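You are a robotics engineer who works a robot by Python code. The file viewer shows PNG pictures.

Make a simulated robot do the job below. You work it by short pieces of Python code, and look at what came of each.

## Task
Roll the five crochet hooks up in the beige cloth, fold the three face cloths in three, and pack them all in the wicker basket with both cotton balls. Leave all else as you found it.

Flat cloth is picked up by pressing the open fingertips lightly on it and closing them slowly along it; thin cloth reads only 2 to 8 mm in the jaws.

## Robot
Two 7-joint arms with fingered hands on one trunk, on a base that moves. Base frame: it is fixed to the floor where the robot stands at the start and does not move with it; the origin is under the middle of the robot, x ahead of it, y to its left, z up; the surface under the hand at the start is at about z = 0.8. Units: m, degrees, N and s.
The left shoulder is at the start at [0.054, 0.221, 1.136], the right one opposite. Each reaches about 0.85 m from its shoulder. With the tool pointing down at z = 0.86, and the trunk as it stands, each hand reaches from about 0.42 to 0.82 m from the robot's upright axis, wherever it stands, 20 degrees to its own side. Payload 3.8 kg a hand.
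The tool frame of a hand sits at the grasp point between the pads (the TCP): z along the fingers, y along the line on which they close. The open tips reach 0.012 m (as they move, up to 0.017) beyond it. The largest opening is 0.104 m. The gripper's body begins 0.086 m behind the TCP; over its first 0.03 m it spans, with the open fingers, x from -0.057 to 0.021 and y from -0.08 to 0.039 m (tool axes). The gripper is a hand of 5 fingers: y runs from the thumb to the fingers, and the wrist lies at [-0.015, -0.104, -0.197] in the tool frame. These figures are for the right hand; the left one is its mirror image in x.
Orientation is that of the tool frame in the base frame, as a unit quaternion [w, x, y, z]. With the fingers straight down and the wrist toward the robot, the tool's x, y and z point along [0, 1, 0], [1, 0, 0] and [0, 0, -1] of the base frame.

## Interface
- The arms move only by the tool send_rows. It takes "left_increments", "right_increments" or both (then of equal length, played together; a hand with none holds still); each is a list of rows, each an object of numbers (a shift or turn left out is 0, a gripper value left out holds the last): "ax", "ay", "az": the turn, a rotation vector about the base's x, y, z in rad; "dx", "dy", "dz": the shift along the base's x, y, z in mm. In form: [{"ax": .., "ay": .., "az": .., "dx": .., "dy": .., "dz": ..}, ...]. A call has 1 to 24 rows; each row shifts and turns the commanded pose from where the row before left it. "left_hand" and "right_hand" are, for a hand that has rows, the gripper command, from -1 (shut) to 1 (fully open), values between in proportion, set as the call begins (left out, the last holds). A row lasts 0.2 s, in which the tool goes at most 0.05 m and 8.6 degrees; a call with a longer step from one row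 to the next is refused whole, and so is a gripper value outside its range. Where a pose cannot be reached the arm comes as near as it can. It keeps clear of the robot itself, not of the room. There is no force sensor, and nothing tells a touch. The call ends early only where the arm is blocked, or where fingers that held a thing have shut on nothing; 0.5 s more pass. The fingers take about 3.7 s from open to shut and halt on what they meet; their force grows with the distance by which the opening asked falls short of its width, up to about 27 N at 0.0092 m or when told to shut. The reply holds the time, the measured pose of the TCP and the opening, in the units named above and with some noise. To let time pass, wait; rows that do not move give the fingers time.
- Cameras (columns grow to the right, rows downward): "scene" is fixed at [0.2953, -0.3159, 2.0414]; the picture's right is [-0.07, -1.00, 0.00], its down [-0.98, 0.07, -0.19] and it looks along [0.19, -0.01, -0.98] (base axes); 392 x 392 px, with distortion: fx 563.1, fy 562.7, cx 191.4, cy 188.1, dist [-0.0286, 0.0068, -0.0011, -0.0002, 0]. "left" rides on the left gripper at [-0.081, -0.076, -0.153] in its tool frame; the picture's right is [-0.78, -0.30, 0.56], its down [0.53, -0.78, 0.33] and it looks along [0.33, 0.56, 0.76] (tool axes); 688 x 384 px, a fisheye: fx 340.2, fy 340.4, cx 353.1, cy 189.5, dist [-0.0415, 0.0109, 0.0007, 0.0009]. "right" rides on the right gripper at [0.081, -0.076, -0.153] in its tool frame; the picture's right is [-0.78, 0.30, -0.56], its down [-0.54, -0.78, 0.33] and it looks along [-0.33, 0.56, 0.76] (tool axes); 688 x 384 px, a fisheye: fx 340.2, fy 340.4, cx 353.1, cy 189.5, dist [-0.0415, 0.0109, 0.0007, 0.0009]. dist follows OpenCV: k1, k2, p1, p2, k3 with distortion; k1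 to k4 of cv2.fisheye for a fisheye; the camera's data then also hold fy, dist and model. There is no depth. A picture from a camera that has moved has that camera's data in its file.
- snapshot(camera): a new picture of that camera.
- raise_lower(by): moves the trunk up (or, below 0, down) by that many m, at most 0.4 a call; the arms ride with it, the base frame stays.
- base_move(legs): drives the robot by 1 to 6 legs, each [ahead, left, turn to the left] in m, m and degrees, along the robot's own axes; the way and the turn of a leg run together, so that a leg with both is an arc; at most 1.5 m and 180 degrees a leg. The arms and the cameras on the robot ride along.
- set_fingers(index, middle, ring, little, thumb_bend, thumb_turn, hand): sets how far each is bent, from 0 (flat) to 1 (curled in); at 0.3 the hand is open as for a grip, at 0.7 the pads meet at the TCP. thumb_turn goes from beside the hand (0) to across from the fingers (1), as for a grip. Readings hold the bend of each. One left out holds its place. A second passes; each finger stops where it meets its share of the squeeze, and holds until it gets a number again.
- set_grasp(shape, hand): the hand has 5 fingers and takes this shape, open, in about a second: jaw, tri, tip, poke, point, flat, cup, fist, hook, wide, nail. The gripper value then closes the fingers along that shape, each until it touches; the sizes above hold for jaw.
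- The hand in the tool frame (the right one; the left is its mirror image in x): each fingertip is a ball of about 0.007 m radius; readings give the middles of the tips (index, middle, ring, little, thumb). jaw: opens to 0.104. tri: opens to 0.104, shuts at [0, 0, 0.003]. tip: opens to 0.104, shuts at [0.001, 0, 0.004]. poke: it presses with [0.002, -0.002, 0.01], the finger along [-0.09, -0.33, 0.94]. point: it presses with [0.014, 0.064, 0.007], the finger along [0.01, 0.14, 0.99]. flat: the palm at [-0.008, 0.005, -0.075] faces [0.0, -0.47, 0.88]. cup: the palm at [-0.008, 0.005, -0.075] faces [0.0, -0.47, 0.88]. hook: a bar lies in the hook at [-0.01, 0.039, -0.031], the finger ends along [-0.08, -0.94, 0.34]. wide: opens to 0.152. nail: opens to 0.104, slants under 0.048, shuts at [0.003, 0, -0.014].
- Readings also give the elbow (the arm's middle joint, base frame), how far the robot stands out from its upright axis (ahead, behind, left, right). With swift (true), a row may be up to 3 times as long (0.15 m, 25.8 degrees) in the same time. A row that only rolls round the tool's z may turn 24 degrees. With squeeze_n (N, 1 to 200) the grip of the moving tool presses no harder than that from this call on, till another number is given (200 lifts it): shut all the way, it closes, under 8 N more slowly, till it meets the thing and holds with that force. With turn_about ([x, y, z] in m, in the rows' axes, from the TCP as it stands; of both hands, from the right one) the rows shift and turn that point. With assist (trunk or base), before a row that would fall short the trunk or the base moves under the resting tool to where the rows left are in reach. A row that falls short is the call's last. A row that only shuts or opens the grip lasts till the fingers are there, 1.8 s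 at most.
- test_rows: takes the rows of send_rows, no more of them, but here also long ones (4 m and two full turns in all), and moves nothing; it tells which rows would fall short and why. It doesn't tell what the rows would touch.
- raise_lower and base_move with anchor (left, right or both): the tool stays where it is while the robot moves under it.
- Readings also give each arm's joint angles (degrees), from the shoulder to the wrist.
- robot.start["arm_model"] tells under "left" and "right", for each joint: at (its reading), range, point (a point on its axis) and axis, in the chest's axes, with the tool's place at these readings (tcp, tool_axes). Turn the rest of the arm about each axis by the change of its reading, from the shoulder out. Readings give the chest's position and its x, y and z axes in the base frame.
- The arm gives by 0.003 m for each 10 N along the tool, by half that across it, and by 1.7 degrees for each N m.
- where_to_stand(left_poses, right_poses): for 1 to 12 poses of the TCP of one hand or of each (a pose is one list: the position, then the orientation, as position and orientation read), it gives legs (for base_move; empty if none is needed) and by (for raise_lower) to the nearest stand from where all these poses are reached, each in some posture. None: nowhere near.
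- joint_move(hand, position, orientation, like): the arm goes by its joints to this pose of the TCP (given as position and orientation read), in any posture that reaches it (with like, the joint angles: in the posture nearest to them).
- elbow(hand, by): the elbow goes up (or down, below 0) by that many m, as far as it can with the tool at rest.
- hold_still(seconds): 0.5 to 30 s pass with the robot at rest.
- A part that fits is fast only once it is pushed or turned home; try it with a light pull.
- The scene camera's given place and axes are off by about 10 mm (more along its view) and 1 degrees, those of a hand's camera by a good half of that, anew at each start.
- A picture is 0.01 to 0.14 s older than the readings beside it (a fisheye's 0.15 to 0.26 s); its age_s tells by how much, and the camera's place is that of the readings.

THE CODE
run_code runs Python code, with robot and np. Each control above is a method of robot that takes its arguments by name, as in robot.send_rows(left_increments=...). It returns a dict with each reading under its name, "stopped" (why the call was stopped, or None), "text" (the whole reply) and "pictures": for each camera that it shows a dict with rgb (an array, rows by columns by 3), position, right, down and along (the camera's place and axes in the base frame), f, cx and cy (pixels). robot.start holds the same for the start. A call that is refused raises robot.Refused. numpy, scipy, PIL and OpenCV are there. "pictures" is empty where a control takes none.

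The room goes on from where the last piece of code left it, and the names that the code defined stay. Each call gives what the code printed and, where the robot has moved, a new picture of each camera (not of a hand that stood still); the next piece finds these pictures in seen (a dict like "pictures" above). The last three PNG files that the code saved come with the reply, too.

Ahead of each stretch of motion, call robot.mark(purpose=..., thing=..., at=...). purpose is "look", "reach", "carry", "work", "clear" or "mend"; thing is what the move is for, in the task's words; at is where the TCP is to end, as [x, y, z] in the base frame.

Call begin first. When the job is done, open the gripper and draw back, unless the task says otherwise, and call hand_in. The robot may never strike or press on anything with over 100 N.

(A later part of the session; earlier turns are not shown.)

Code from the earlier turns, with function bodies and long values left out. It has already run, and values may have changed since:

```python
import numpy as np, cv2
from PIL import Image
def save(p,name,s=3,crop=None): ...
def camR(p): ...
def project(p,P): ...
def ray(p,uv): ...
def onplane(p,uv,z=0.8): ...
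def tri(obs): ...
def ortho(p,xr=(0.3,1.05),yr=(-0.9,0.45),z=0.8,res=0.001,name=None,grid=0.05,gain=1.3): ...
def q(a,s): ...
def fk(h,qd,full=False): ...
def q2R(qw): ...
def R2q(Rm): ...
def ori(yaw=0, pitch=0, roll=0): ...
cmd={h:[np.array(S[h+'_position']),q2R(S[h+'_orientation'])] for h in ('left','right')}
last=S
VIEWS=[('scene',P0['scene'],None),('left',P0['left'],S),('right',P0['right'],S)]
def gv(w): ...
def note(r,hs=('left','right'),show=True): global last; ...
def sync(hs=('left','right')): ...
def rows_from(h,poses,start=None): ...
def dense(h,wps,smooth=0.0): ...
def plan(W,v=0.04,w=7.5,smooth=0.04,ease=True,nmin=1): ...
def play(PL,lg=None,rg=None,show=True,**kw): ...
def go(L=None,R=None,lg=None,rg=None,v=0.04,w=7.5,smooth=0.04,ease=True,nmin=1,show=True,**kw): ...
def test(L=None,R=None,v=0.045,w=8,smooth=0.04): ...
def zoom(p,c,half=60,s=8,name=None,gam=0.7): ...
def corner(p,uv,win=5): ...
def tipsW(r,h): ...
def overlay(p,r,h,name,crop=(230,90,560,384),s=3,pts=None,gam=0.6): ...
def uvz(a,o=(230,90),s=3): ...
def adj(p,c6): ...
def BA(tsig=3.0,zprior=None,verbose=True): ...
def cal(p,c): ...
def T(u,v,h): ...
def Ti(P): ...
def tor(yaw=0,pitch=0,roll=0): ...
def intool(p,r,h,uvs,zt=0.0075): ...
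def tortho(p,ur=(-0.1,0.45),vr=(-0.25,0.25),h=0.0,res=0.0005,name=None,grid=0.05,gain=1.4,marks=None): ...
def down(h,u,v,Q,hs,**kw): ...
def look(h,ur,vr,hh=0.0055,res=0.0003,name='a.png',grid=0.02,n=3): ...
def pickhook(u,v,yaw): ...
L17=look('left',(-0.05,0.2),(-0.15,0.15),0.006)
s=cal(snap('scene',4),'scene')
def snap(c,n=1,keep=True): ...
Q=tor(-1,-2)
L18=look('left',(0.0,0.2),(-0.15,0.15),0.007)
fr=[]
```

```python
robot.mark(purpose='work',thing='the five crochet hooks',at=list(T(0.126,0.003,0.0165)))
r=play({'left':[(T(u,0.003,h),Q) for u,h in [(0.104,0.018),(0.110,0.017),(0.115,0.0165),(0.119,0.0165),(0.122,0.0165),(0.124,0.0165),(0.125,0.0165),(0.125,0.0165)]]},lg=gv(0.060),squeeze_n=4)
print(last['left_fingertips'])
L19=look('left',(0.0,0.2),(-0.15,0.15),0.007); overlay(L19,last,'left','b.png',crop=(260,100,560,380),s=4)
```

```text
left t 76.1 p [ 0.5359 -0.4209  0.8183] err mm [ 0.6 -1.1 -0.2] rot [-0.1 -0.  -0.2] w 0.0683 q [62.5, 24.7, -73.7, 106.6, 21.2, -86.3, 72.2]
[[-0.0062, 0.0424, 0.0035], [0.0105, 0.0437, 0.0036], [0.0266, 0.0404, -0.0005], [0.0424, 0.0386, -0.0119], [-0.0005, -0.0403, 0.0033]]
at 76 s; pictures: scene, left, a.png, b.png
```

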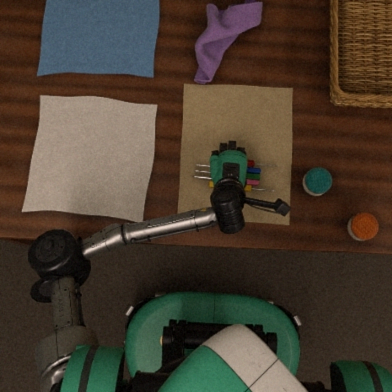

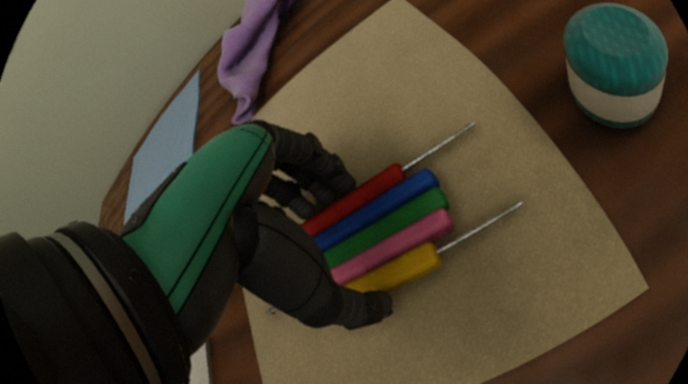

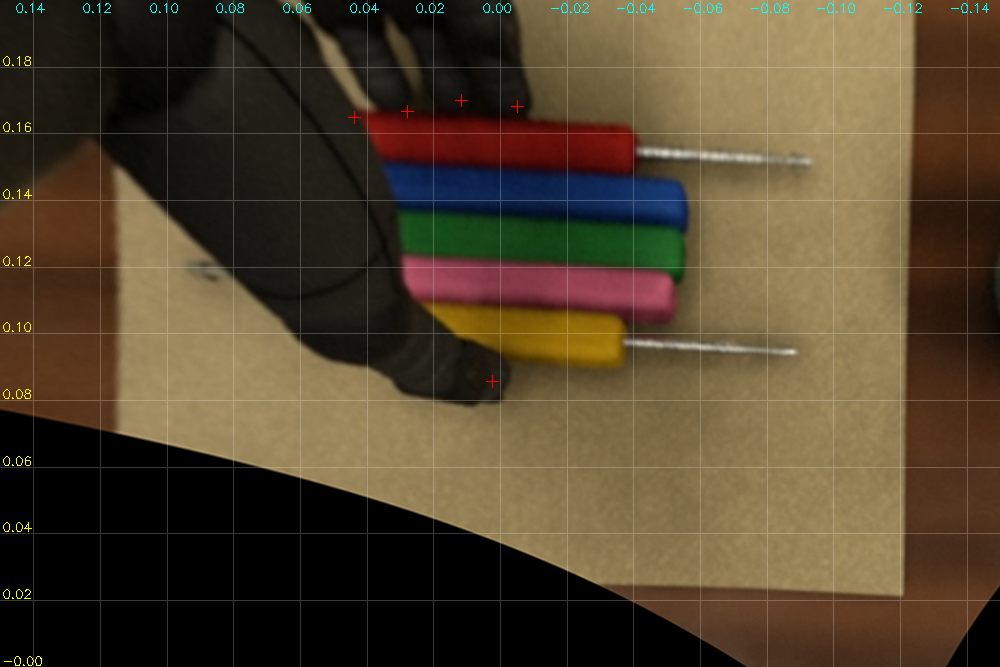

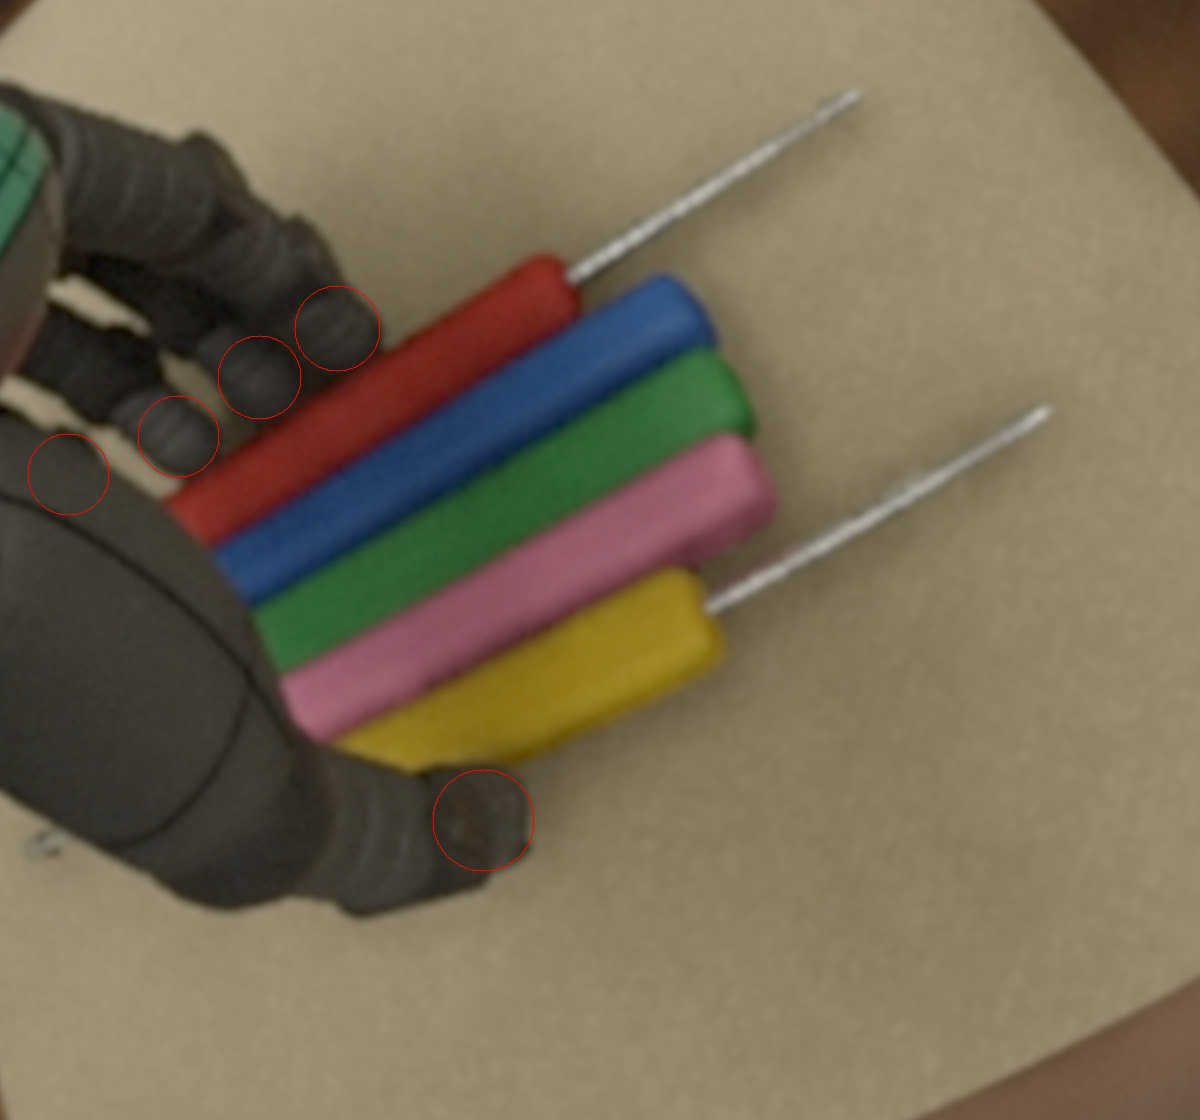

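```python
robot.mark(purpose='clear',thing='the five crochet hooks',at=list(T(0.12,0.01,0.05)))
r=play({'left':[(T(0.125,0.003,h),Q) for h in (0.0175,0.0185,0.026,0.042)]},lg=gv(0.078),show=False)
sync(('right',))
robot.mark(purpose='reach',thing='near edge of the beige cloth',at=list(T(0.047,0.10,0.016)))
WL=[(T(0.10,0.04,0.07),tor(-6,-2)),(T(0.055,0.095,0.06),tor(-15,-3)),(T(0.047,0.10,0.038),tor(-15,-3))]
WR=[(T(0.02,-0.22,0.13),tor(10,-2)),(T(0.045,-0.11,0.075),tor(15,-3)),(T(0.045,-0.10,0.038),tor(15,-3))]
test(L=WL,R=WR)
r=go(L=WL,R=WR,lg=gv(0.032),rg=gv(0.032),v=0.024,squeeze_n=200)
pL=look('left',(-0.03,0.17),(-0.14,0.16),0.001,name='a.png'); pR=look('right',(-0.03,0.17),(-0.16,0.14),0.001,name='b.png')
print(Ti(tipsW(last,'left')),Ti(tipsW(last,'right')))
```

```text
right hand would fall short: row 3, 4, 5 (row 3: joint 4 at its end (1 is at the shoulder); short by 0.022 m and 1.0 degrees; another posture of the arm reaches the last pose; with assist the robot looks for a place from which the rows are in reach)
left fingertips at the last pose, as now bent (base frame): [[0.511, -0.338, 0.838], [0.519, -0.323, 0.838], [0.524, -0.308, 0.842], [0.528, -0.293, 0.855], [0.428, -0.297, 0.834]]
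right fingertips at the last pose, as now bent (base frame): [[0.499, -0.498, 0.84], [0.502, -0.515, 0.84], [0.504, -0.532, 0.844], [0.503, -0.547, 0.862], [0.384, -0.519, 0.835]]
left t 79.1 p [ 0.5212 -0.3932  0.8626] err mm [ 50.2 -80.   22.6] rot [ 0.2  0.9 10.5] w 0.0321 q [63.7, 31.1, -69.6, 116.6, 26.3, -89.5, 68.4]
right t 79.1 p [ 0.3766 -0.6986  0.9442] err mm [ -65.6 -187.5  104.2] rot [-0.1  2.  -9.2] w 0.0324 q [33.4, 122.5, -33.6, 143.9, 72.8, -33.7, 50.4]
[[0.12883156 0.01935354 0.05812331]
 [0.13172729 0.03688008 0.05764887]
 [0.13348392 0.0521964  0.06154563]
 [0.13691176 0.06819762 0.07320628]
 [0.08623607 0.02870852 0.05720736]] [[ 0.024944   -0.28613856  0.13795033]
 [ 0.02860904 -0.30365953  0.13857735]
 [ 0.03239417 -0.31885755  0.14201142]
 [ 0.03537306 -0.33454144  0.15433222]
 [-0.01654124 -0.29574775  0.13993238]]
at 79 s; pictures: scene, right, left, a.png, b.png
```

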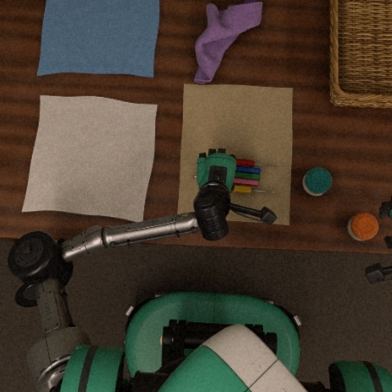

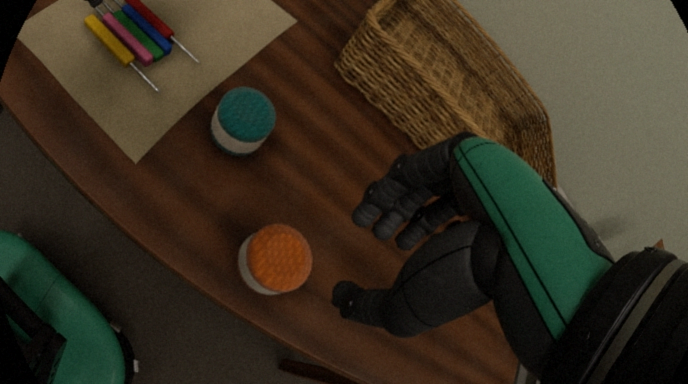

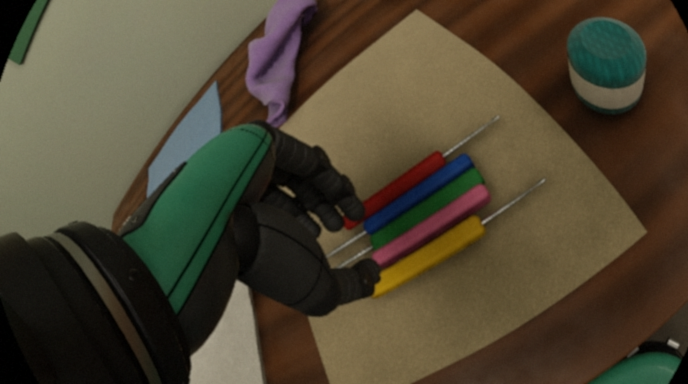

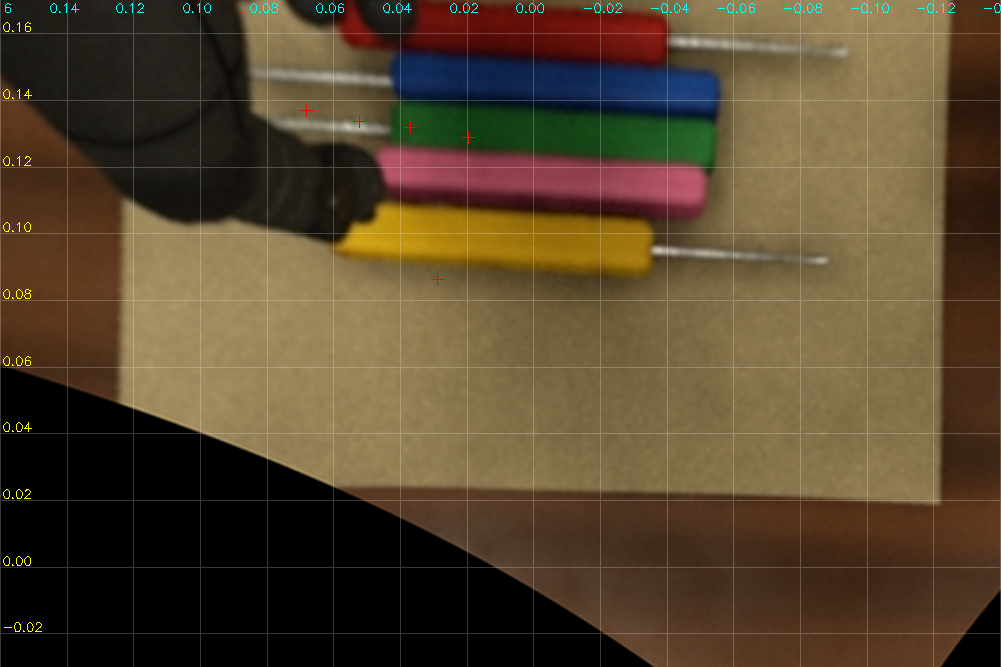

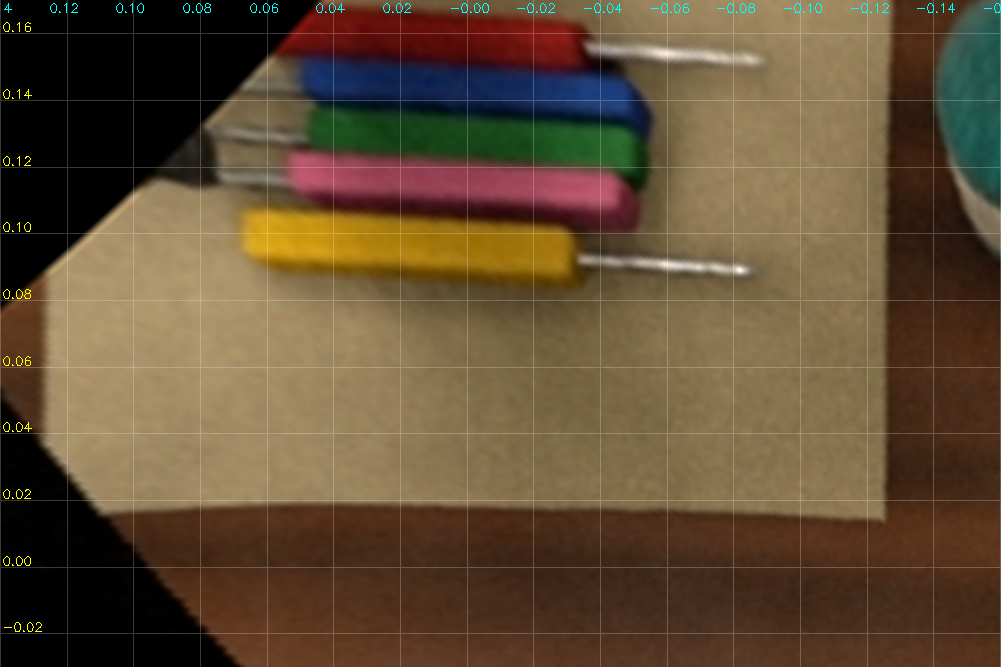

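```python
print(last['text'][:700])
def chk(PL,**kw):
    n=len(next(iter(PL.values()))); a={}
    for h in PL:
        pl=PL[h]
        if n>24: pl=[pl[int(round(i))] for i in np.linspace(0,n-1,24)]
        a[h+'_increments']=rows_from(h,pl)
    t=robot.test_rows(**a)['text']
    if 'short' in t: print('TEST:',t[:700]); return False
    return True
class Short(Exception): pass
def play(PL,lg=None,rg=None,show=True,force=False,**kw):
    n=len(next(iter(PL.values()))); r=None
    if not force and 'assist' not in kw and not chk(PL): raise Short()
    k=int(np.ceil(n/24)); m=int(np.ceil(n/k))
    for i in range(0,n,m):
        a=dict(kw)
        for h in PL: a[h+'_increments']=rows_from(h,PL[h][i:i+m])
        if i==0:
            if lg is not None: a['left_hand']=lg
            if rg is not None: a['right_hand']=rg
        r=robot.send_rows(**a)
        for h in PL: cmd[h]=list(PL[h][i:i+m][-1])
        head=r['text'].split('time_s')[0].strip()
        bad=bool(r['stopped']) or any(np.linalg.norm(np.array(r[h+'_position'])-cmd[h][0])>0.012 for h in PL)
        note(r,tuple(PL),(show and i+m>=n) or bad)
        if head: print('NOTE:',head[:500])
        if bad: sync(tuple(PL)); raise Short()
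    return r
def dsw(h,P,Q,dz=0):
    C=np.array(last['chest position']); A=np.array(last['chest axes']).T; sg=1 if h=='left' else -1
    sh=C+A@np.array([0.0397,0.221*sg,0])+[0,0,dz]; w=np.array(P)+Q@np.array([0.015*sg,-0.104,-0.197]); return round(float(np.linalg.norm(w-sh)),3)
sync()
WL=[(T(0.085,0.06,0.068),tor(-9,-2)),(T(0.055,0.095,0.06),tor(-15,-3)),(T(0.047,0.10,0.038),tor(-15,-3))]
WR=[(T(0.05,-0.22,0.115),tor(12,-2)),(T(0.052,-0.11,0.075),tor(15,-3)),(T(0.045,-0.10,0.038),tor(15,-3))]
print([dsw('right',*w) for w in WR],[dsw('left',*w) for w in WL])
r=go(L=WL,R=WR,v=0.034)
pL=look('left',(-0.03,0.17),(-0.14,0.16),0.001,name='a.png'); pR=look('right',(-0.03,0.17),(-0.16,0.14),0.001,name='b.png')
print(Ti(tipsW(last,'left')),Ti(tipsW(last,'right')))
```

```text
time_s: 79.1
left_position: [0.5212, -0.3932, 0.8626]
left_orientation: [0.015, 0.778, 0.628, 0.011]
left_gripper_width: 0.0321
left_shape: jaw
left_bend: [0.59, 0.58, 0.58, 0.58, 0.58, 1.0]
left_fingertips: [[-0.0064, 0.0218, 0.0033], [0.0113, 0.0233, 0.0038], [0.0267, 0.024, -0.0001], [0.0429, 0.0266, -0.0117], [-0.0004, -0.0214, 0.0026]]
left_joint angles: [63.7, 31.1, -69.6, 116.6, 26.3, -89.5, 68.4]
left_elbow: [0.3599, -0.0361, 0.994]
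right_position: [0.3766, -0.6986, 0.9442]
right_orientation: [0.006, 0.719, 0.695, 0.006]
right_gripper_width: 0.0324
right_shape: jaw
right_bend: [0.6, 0.58, 0.57, 0.57, 0.58, 1.0]
right_fingertips: [[0.0064, 0.0205, 0.0046], [-0.0114, 0.0224, 0.004], [-
[0.276, 0.284, 0.291] [0.341, 0.3, 0.298]
left t 81.6 p [ 0.4711 -0.3129  0.8395] err mm [ 0.1  0.3 -0.5] rot [ 0.2 -0.1  0.1] w 0.0327 q [55.9, 53.8, -69.1, 134.2, 27.2, -75.9, 62.3]
right t 81.6 p [ 0.4425 -0.511   0.84  ] err mm [ 0.3  0.1 -0. ] rot [ 0.1 -0.   0. ] w 0.0316 q [30.0, 48.9, -42.4, 135.7, 24.1, -79.1, 45.9]
[[0.06872236 0.08805211 0.03504273]
 [0.07266899 0.10521453 0.03496955]
 [0.07709819 0.11995843 0.03895196]
 [0.08316812 0.13506736 0.05072634]
 [0.02473656 0.10585211 0.033481  ]] [[ 0.06648168 -0.0885571   0.03492888]
 [ 0.07004468 -0.10499535  0.03517133]
 [ 0.07610479 -0.11942139  0.03867343]
 [ 0.08114398 -0.13454346  0.05102614]
 [ 0.0221738  -0.10591999  0.03353917]]
at 82 s; pictures: scene, right, left, a.png, b.png
```

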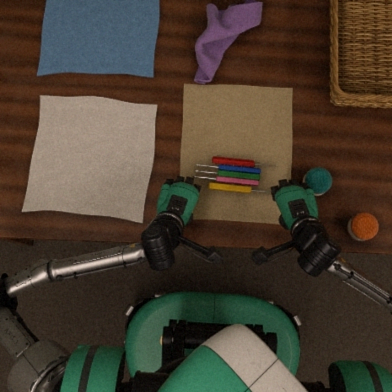

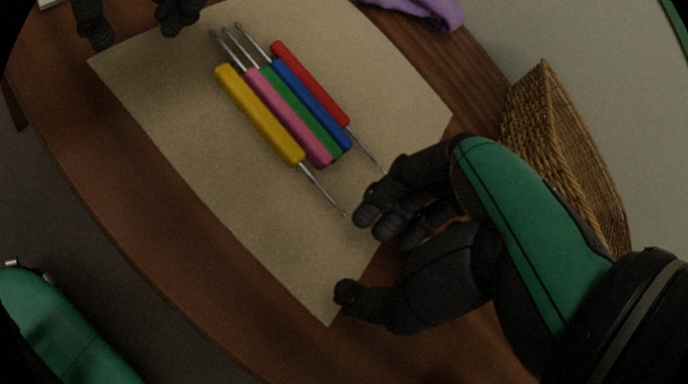

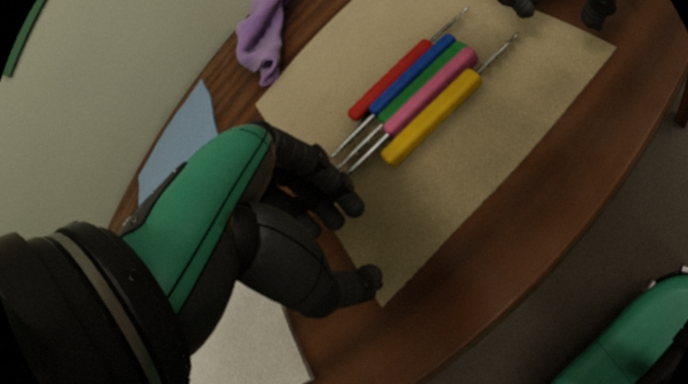

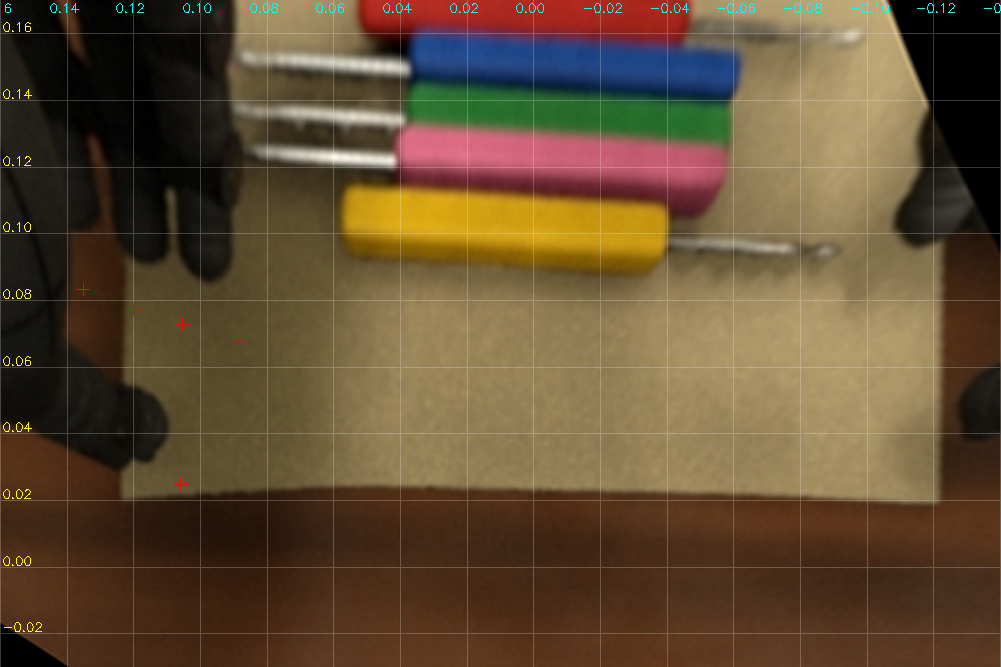

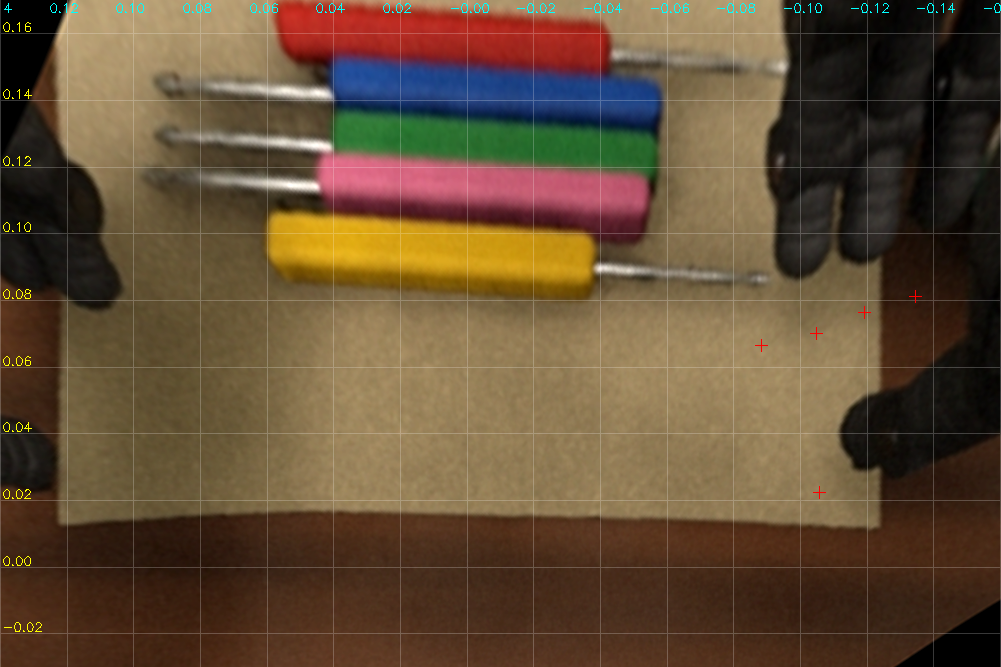

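```python
QL,QR=tor(-15,-3),tor(15,-3)
def both(l,r_,**kw): return play({'left':[(T(*p),q_) for p,q_ in l],'right':[(T(*p),q_) for p,q_ in r_]},**kw)
hs=[0.028,0.020,0.0155]
r=both([((0.051,0.103,h),QL) for h in hs],[((0.043,-0.106,h),QR) for h in hs])
print(last['left_fingertips'],last['right_fingertips'])
```

```text
left t 82.8 p [ 0.4754 -0.3103  0.8171] err mm [ 0.1  0.5 -0.4] rot [ 0.2 -0.1  0.1] w 0.0327 q [53.7, 53.9, -70.4, 131.9, 24.3, -72.7, 62.3]
right t 82.8 p [ 0.4392 -0.5167  0.8172] err mm [-0.2  0.1 -0.3] rot [ 0.1 -0.   0. ] w 0.0316 q [26.7, 50.5, -43.0, 134.5, 21.7, -74.7, 46.2]
[[-0.0063, 0.0239, 0.0037], [0.0113, 0.0233, 0.0038], [0.0267, 0.024, -0.0001], [0.0429, 0.0266, -0.0117], [-0.0004, -0.0232, 0.0028]] [[0.0054, 0.0232, 0.0043], [-0.0114, 0.0224, 0.004], [-0.0269, 0.0247, 0.0006], [-0.0428, 0.0263, -0.0117], [0.0001, -0.0241, 0.0032]]
at 83 s; pictures: scene, right, left
```

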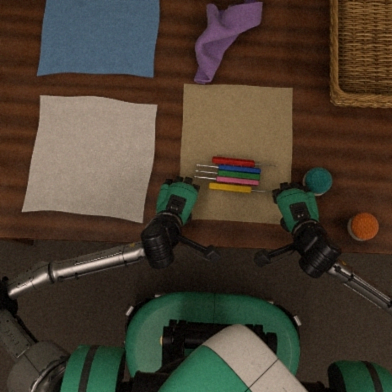

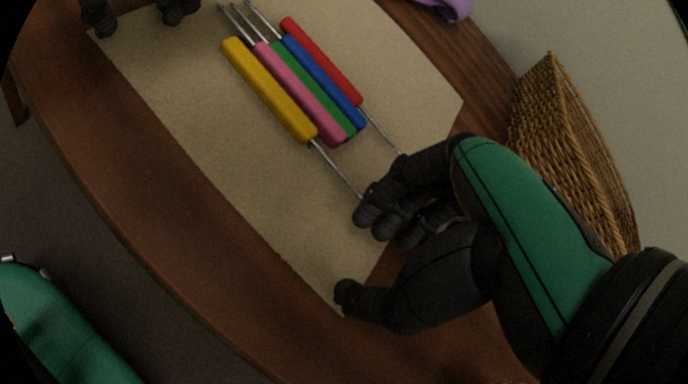

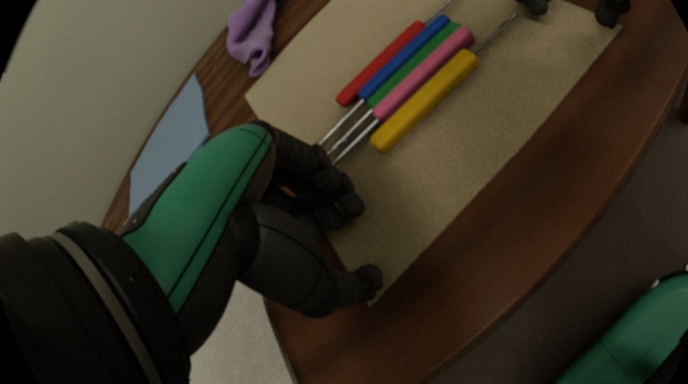

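```python
r=both([((0.051,0.103,0.0125),QL)],[((0.043,-0.106,0.0125),QR)])
print(last['left_fingertips'],last['right_fingertips'])
```

```text
left t 83.4 p [ 0.4759 -0.3101  0.8145] err mm [0.6 0.7 0. ] rot [ 0.2 -0.1  0.2] w 0.0327 q [53.4, 53.8, -70.5, 131.6, 23.9, -72.4, 62.3]
right t 83.4 p [ 0.4395 -0.5171  0.8147] err mm [ 0.1 -0.3  0.2] rot [ 0.1 -0.   0. ] w 0.0316 q [26.5, 50.5, -43.1, 134.3, 21.4, -74.4, 46.2]
[[-0.0063, 0.0239, 0.0037], [0.0113, 0.0233, 0.0038], [0.0267, 0.024, -0.0001], [0.0429, 0.0266, -0.0117], [-0.0004, -0.0232, 0.0028]] [[0.0054, 0.0232, 0.0043], [-0.0114, 0.0224, 0.004], [-0.0269, 0.0247, 0.0006], [-0.0428, 0.0263, -0.0117], [0.0001, -0.0241, 0.0032]]
at 83 s; pictures: scene
```

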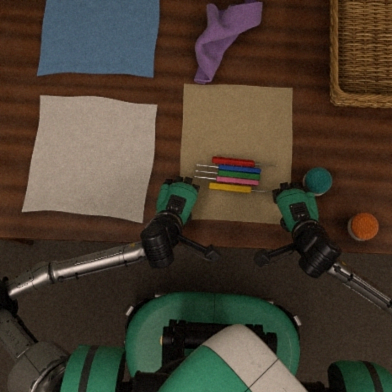

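```python
r=both([((0.051,0.103,0.0105),QL)],[((0.043,-0.106,0.0105),QR)])
print(last['left_fingertips'],last['right_fingertips'])
def pair(name='a.png',n=2,gam=0.7):
    global pL,pR
    pL=cal(snap('left',n),'left'); pR=cal(snap('right',n),'right')
    f=lambda p,c:cv2.resize(np.clip((p['rgb'][c[1]:c[3],c[0]:c[2]]/255.)**gam*255,0,255).astype(np.uint8),None,fx=2,fy=2,interpolation=cv2.INTER_CUBIC)
    Image.fromarray(np.hstack([f(pL,(250,0,660,384)),f(pR,(50,0,460,384))])).save(name)
pair()
```

```text
left t 84.1 p [ 0.4761 -0.3105  0.8145] err mm [0.8 0.3 2. ] rot [ 0.2 -0.1  0.1] w 0.0313 q [53.4, 53.7, -70.5, 131.4, 24.0, -72.3, 62.2]
right t 84.1 p [ 0.4397 -0.5173  0.8123] err mm [ 0.3 -0.5 -0.2] rot [ 0.1 -0.   0. ] w 0.0316 q [26.3, 50.4, -43.2, 134.0, 21.2, -74.1, 46.1]
[[-0.0063, 0.0239, 0.0037], [0.0113, 0.0233, 0.0038], [0.0267, 0.024, -0.0001], [0.0429, 0.0266, -0.0117], [-0.0002, -0.0233, 0.0029]] [[0.0054, 0.0232, 0.0043], [-0.0114, 0.0224, 0.004], [-0.0269, 0.0247, 0.0006], [-0.0428, 0.0263, -0.0117], [0.0001, -0.0241, 0.0032]]
at 84 s; pictures: scene, a.png
```

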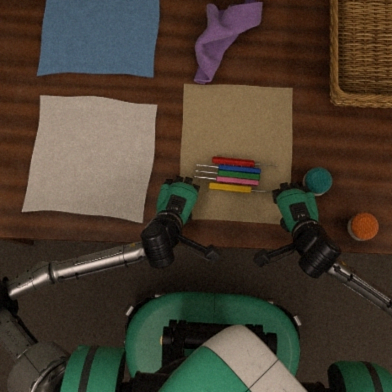

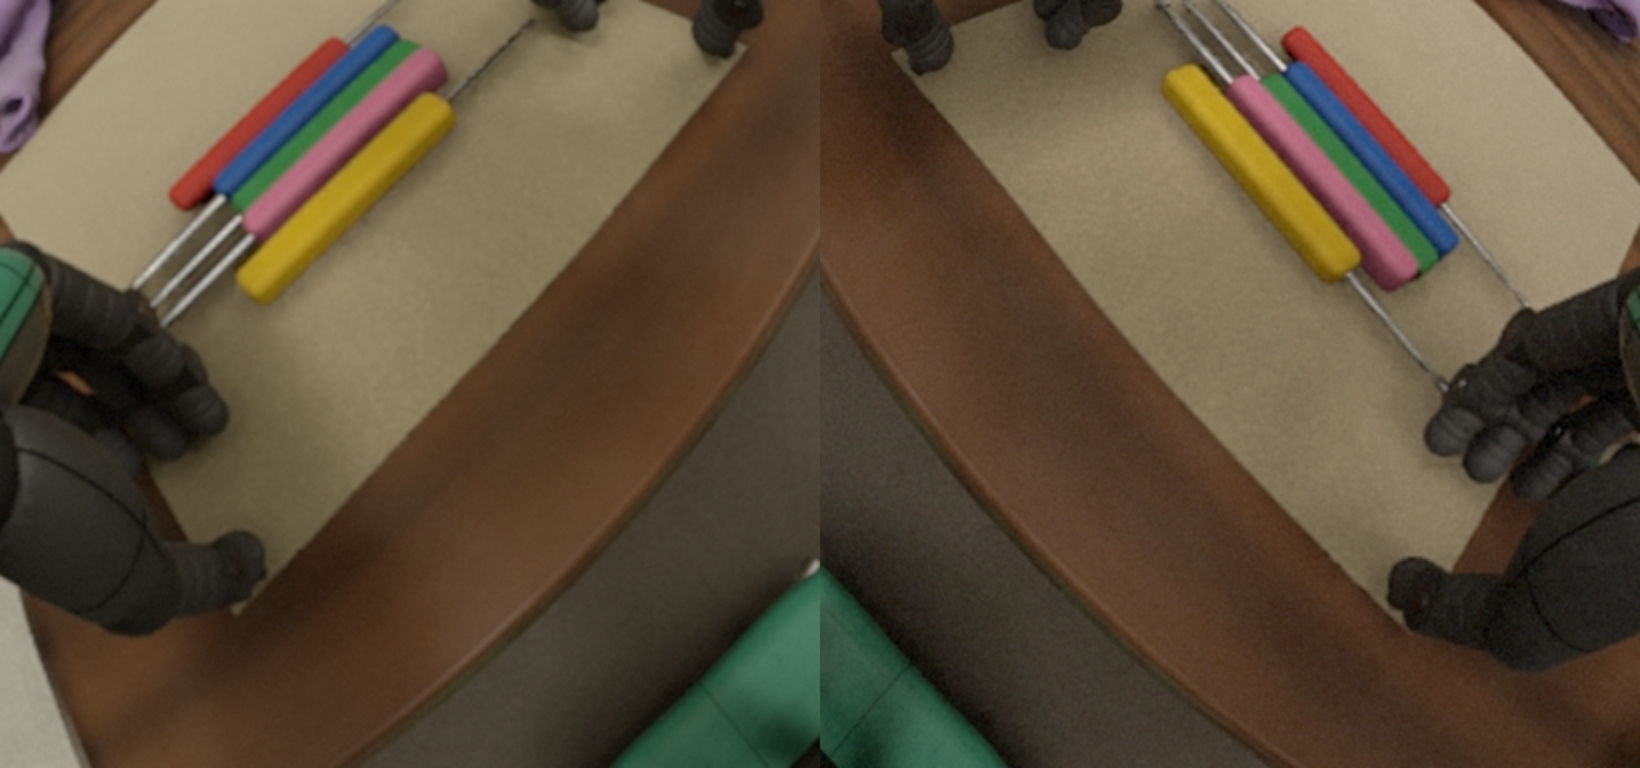

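```python
r=both([((0.051,0.103,0.011),QL)],[((0.043,-0.106,0.0075),QR)])
print(last['left_fingertips'],last['right_fingertips'])
```

```text
left t 84.8 p [ 0.4761 -0.3106  0.8146] err mm [0.8 0.2 1.6] rot [0.2 0.1 0.1] w 0.0313 q [53.5, 53.6, -70.4, 131.4, 24.1, -72.4, 62.2]
right t 84.8 p [ 0.4394 -0.5171  0.8099] err mm [-0.  -0.3  0.4] rot [ 0.1 -0.   0. ] w 0.0316 q [26.0, 50.4, -43.4, 133.7, 20.8, -73.7, 46.2]
[[-0.0063, 0.0239, 0.0037], [0.0113, 0.0233, 0.0038], [0.0267, 0.024, -0.0001], [0.0429, 0.0266, -0.0117], [-0.0002, -0.0233, 0.0029]] [[0.0054, 0.0232, 0.0043], [-0.0114, 0.0224, 0.004], [-0.0269, 0.0247, 0.0006], [-0.0428, 0.0263, -0.0117], [0.0001, -0.0241, 0.0032]]
at 85 s; pictures: scene
```

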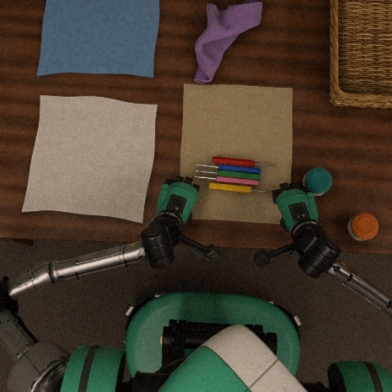

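```python
r=play({'right':[(T(0.043,-0.106,0.0058),QR)]})
print(last['right_fingertips'])
```

```text
right t 85.5 p [ 0.4391 -0.5172  0.8091] err mm [-0.3 -0.4  1.3] rot [ 0.1 -0.   0. ] w 0.0316 q [26.0, 50.4, -43.4, 133.7, 20.8, -73.6, 46.2]
[[0.0054, 0.0232, 0.0043], [-0.0114, 0.0224, 0.004], [-0.0269, 0.0247, 0.0006], [-0.0428, 0.0263, -0.0117], [0.0001, -0.0241, 0.0032]]
at 85 s; pictures: scene
```

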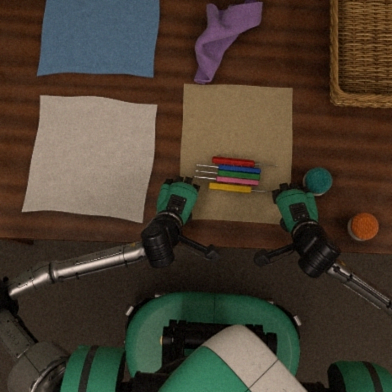

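```python
RZ=-0.0053; RU=-0.007   # right arm's reckoning against the left's, here
robot.mark(purpose='work',thing='beige cloth',at=list(T(0.058,0.102,0.011)))
sh=[0.0,0.001,0.0025,0.004,0.0055,0.007,0.007,0.007]
r=both([((0.051+s,0.103-0.2*s,0.011),QL) for s in sh],[((0.043+s,-0.106+0.2*s,0.0057),QR) for s in sh],lg=-1,rg=-1)
print(last['left_fingertips'],last['right_fingertips']); pair()
```

```text
left t 89.0 p [ 0.4812 -0.3126  0.8135] err mm [-0.9  0.5  0.5] rot [ 0.2 -0.1  0.2] w 0.0 q [53.7, 52.9, -70.4, 130.2, 24.3, -72.1, 61.8]
right t 89.0 p [ 0.4461 -0.5162  0.8093] err mm [-0.4  0.2  1.6] rot [-0.1 -0.2 -0.1] w 0.0 q [27.0, 49.3, -43.6, 132.4, 20.9, -73.7, 45.5]
[[-0.0068, 0.004, 0.0053], [0.0106, -0.0004, 0.0046], [0.027, 0.0, 0.0], [0.0425, 0.0005, -0.0124], [-0.0003, -0.0008, 0.0031]] [[0.0054, 0.0007, 0.0035], [-0.0135, 0.0023, 0.0059], [-0.0282, 0.0008, 0.0015], [-0.0427, 0.0009, -0.0123], [-0.0034, 0.0016, 0.0021]]
at 89 s; pictures: scene, right, left, a.png
```

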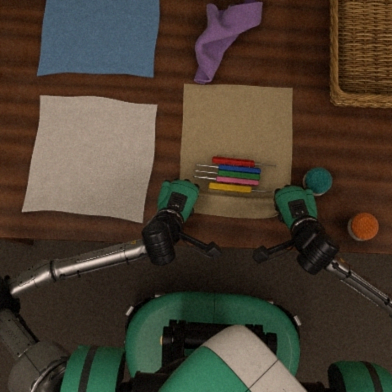

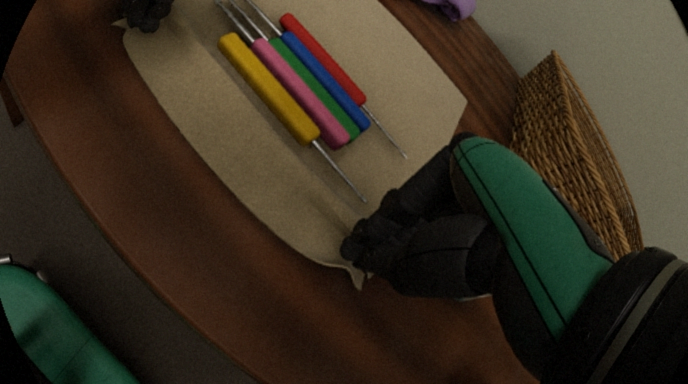

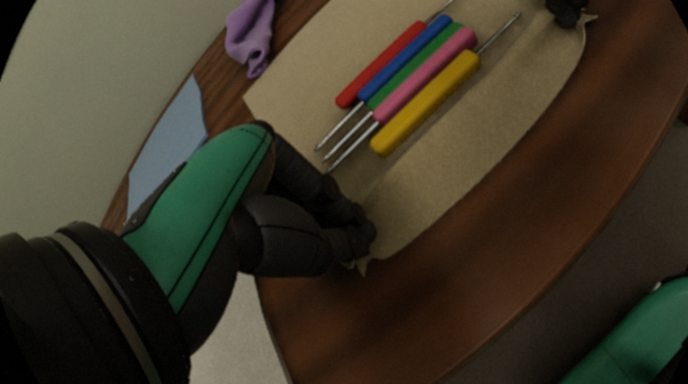

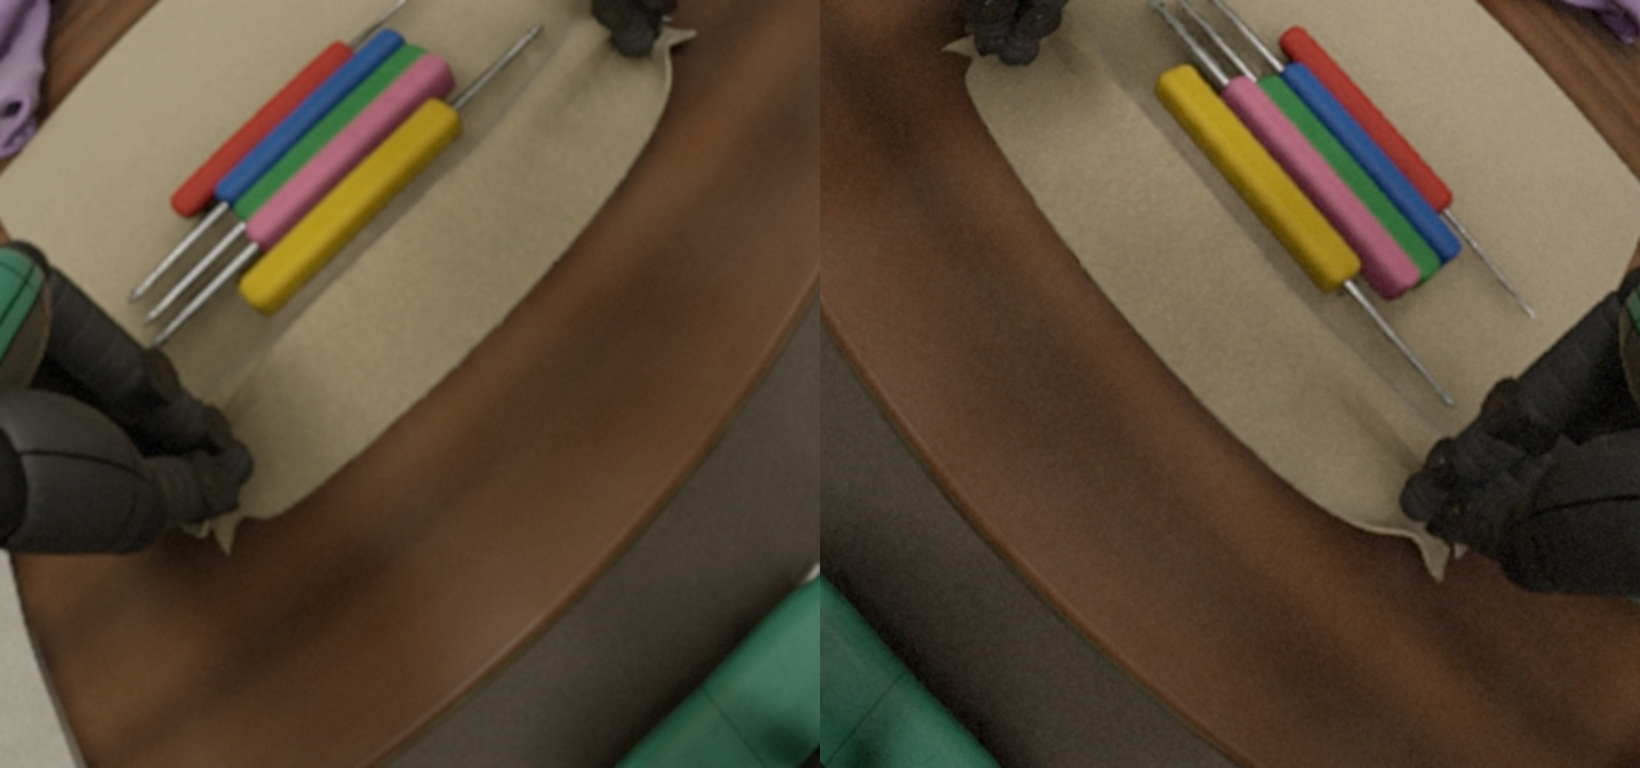

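```python
pa=[(0.058,0.015),(0.059,0.022),(0.061,0.030),(0.064,0.037)]
r=both([((u,0.1016,h),QL) for u,h in pa],[((u-0.008,-0.1046,h+RZ),QR) for u,h in pa])
print(last['left_fingertips'],last['right_fingertips']); pair()
```

```text
left t 90.2 p [ 0.4885 -0.3134  0.8385] err mm [ 0.5  0.5 -0.5] rot [ 0.2 -0.1  0.2] w 0.0 q [57.6, 53.2, -69.2, 131.2, 28.9, -74.3, 60.9]
right t 90.2 p [ 0.4528 -0.5172  0.8341] err mm [ 0.3 -0.   0.4] rot [ 0.1 -0.   0. ] w 0.0 q [30.0, 48.7, -41.8, 133.6, 24.7, -77.4, 44.5]
[[-0.0068, 0.004, 0.0053], [0.0106, -0.0004, 0.0046], [0.027, 0.0, 0.0], [0.0425, 0.0005, -0.0124], [0.0006, -0.0001, 0.0032]] [[0.0054, 0.0007, 0.0035], [-0.0135, 0.0023, 0.0059], [-0.0282, 0.0008, 0.0015], [-0.0427, 0.0009, -0.0123], [-0.0033, 0.0018, 0.0012]]
at 90 s; pictures: scene, right, left, a.png
```

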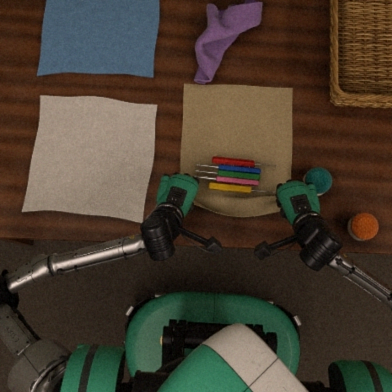

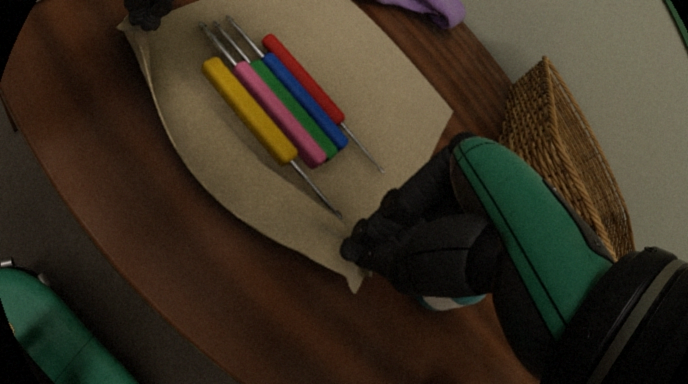

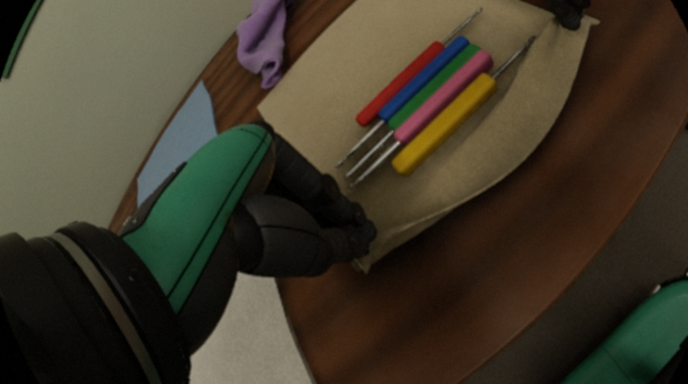

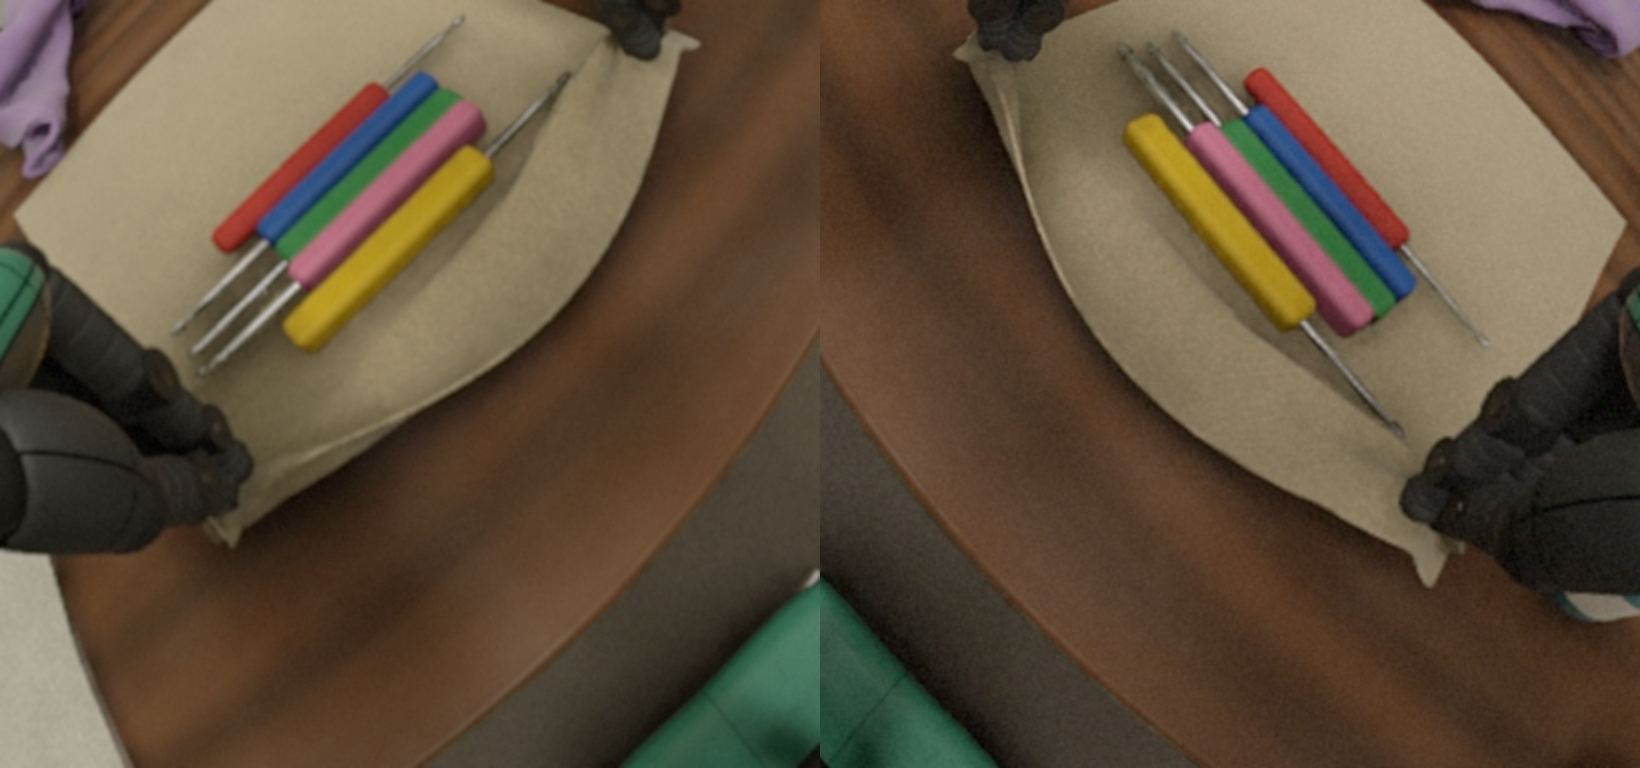

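```python
def sym(pa,**kw):
    # rows of (u, half width, h, yaw, pitch) in the left arm's reckoning; the right hand mirrors
    return both([((u,w+VC,h),tor(-y,p)) for u,w,h,y,p in pa],[((u+RU,-w+VC,h+RZ),tor(y,p)) for u,w,h,y,p in pa],**kw)
VC=-0.0015
r=sym([(0.068,0.106,0.045,15,-3),(0.076,0.109,0.053,15,0),(0.088,0.111,0.059,15,4),(0.102,0.112,0.062,15,8),(0.114,0.112,0.062,15,12)])
pair(); s=cal(snap('scene',4),'scene'); tortho(s,name='b.png',ur=(-0.05,0.36),vr=(-0.2,0.2),h=0.01,res=0.0005,grid=0.02)
```

```text
left t 91.8 p [ 0.5387 -0.3116  0.8639] err mm [-0.1  0.2 -0.1] rot [0.2 0.1 0.1] w 0.0 q [67.7, 43.1, -64.5, 111.8, 52.2, -83.6, 46.3]
right t 91.8 p [ 0.5017 -0.5324  0.859 ] err mm [-0.1  0.4  0.3] rot [ 0.1  0.2 -0.1] w 0.0 q [47.3, 37.5, -41.4, 114.2, 42.2, -92.8, 33.8]
at 92 s; pictures: scene, right, left, a.png, b.png
```

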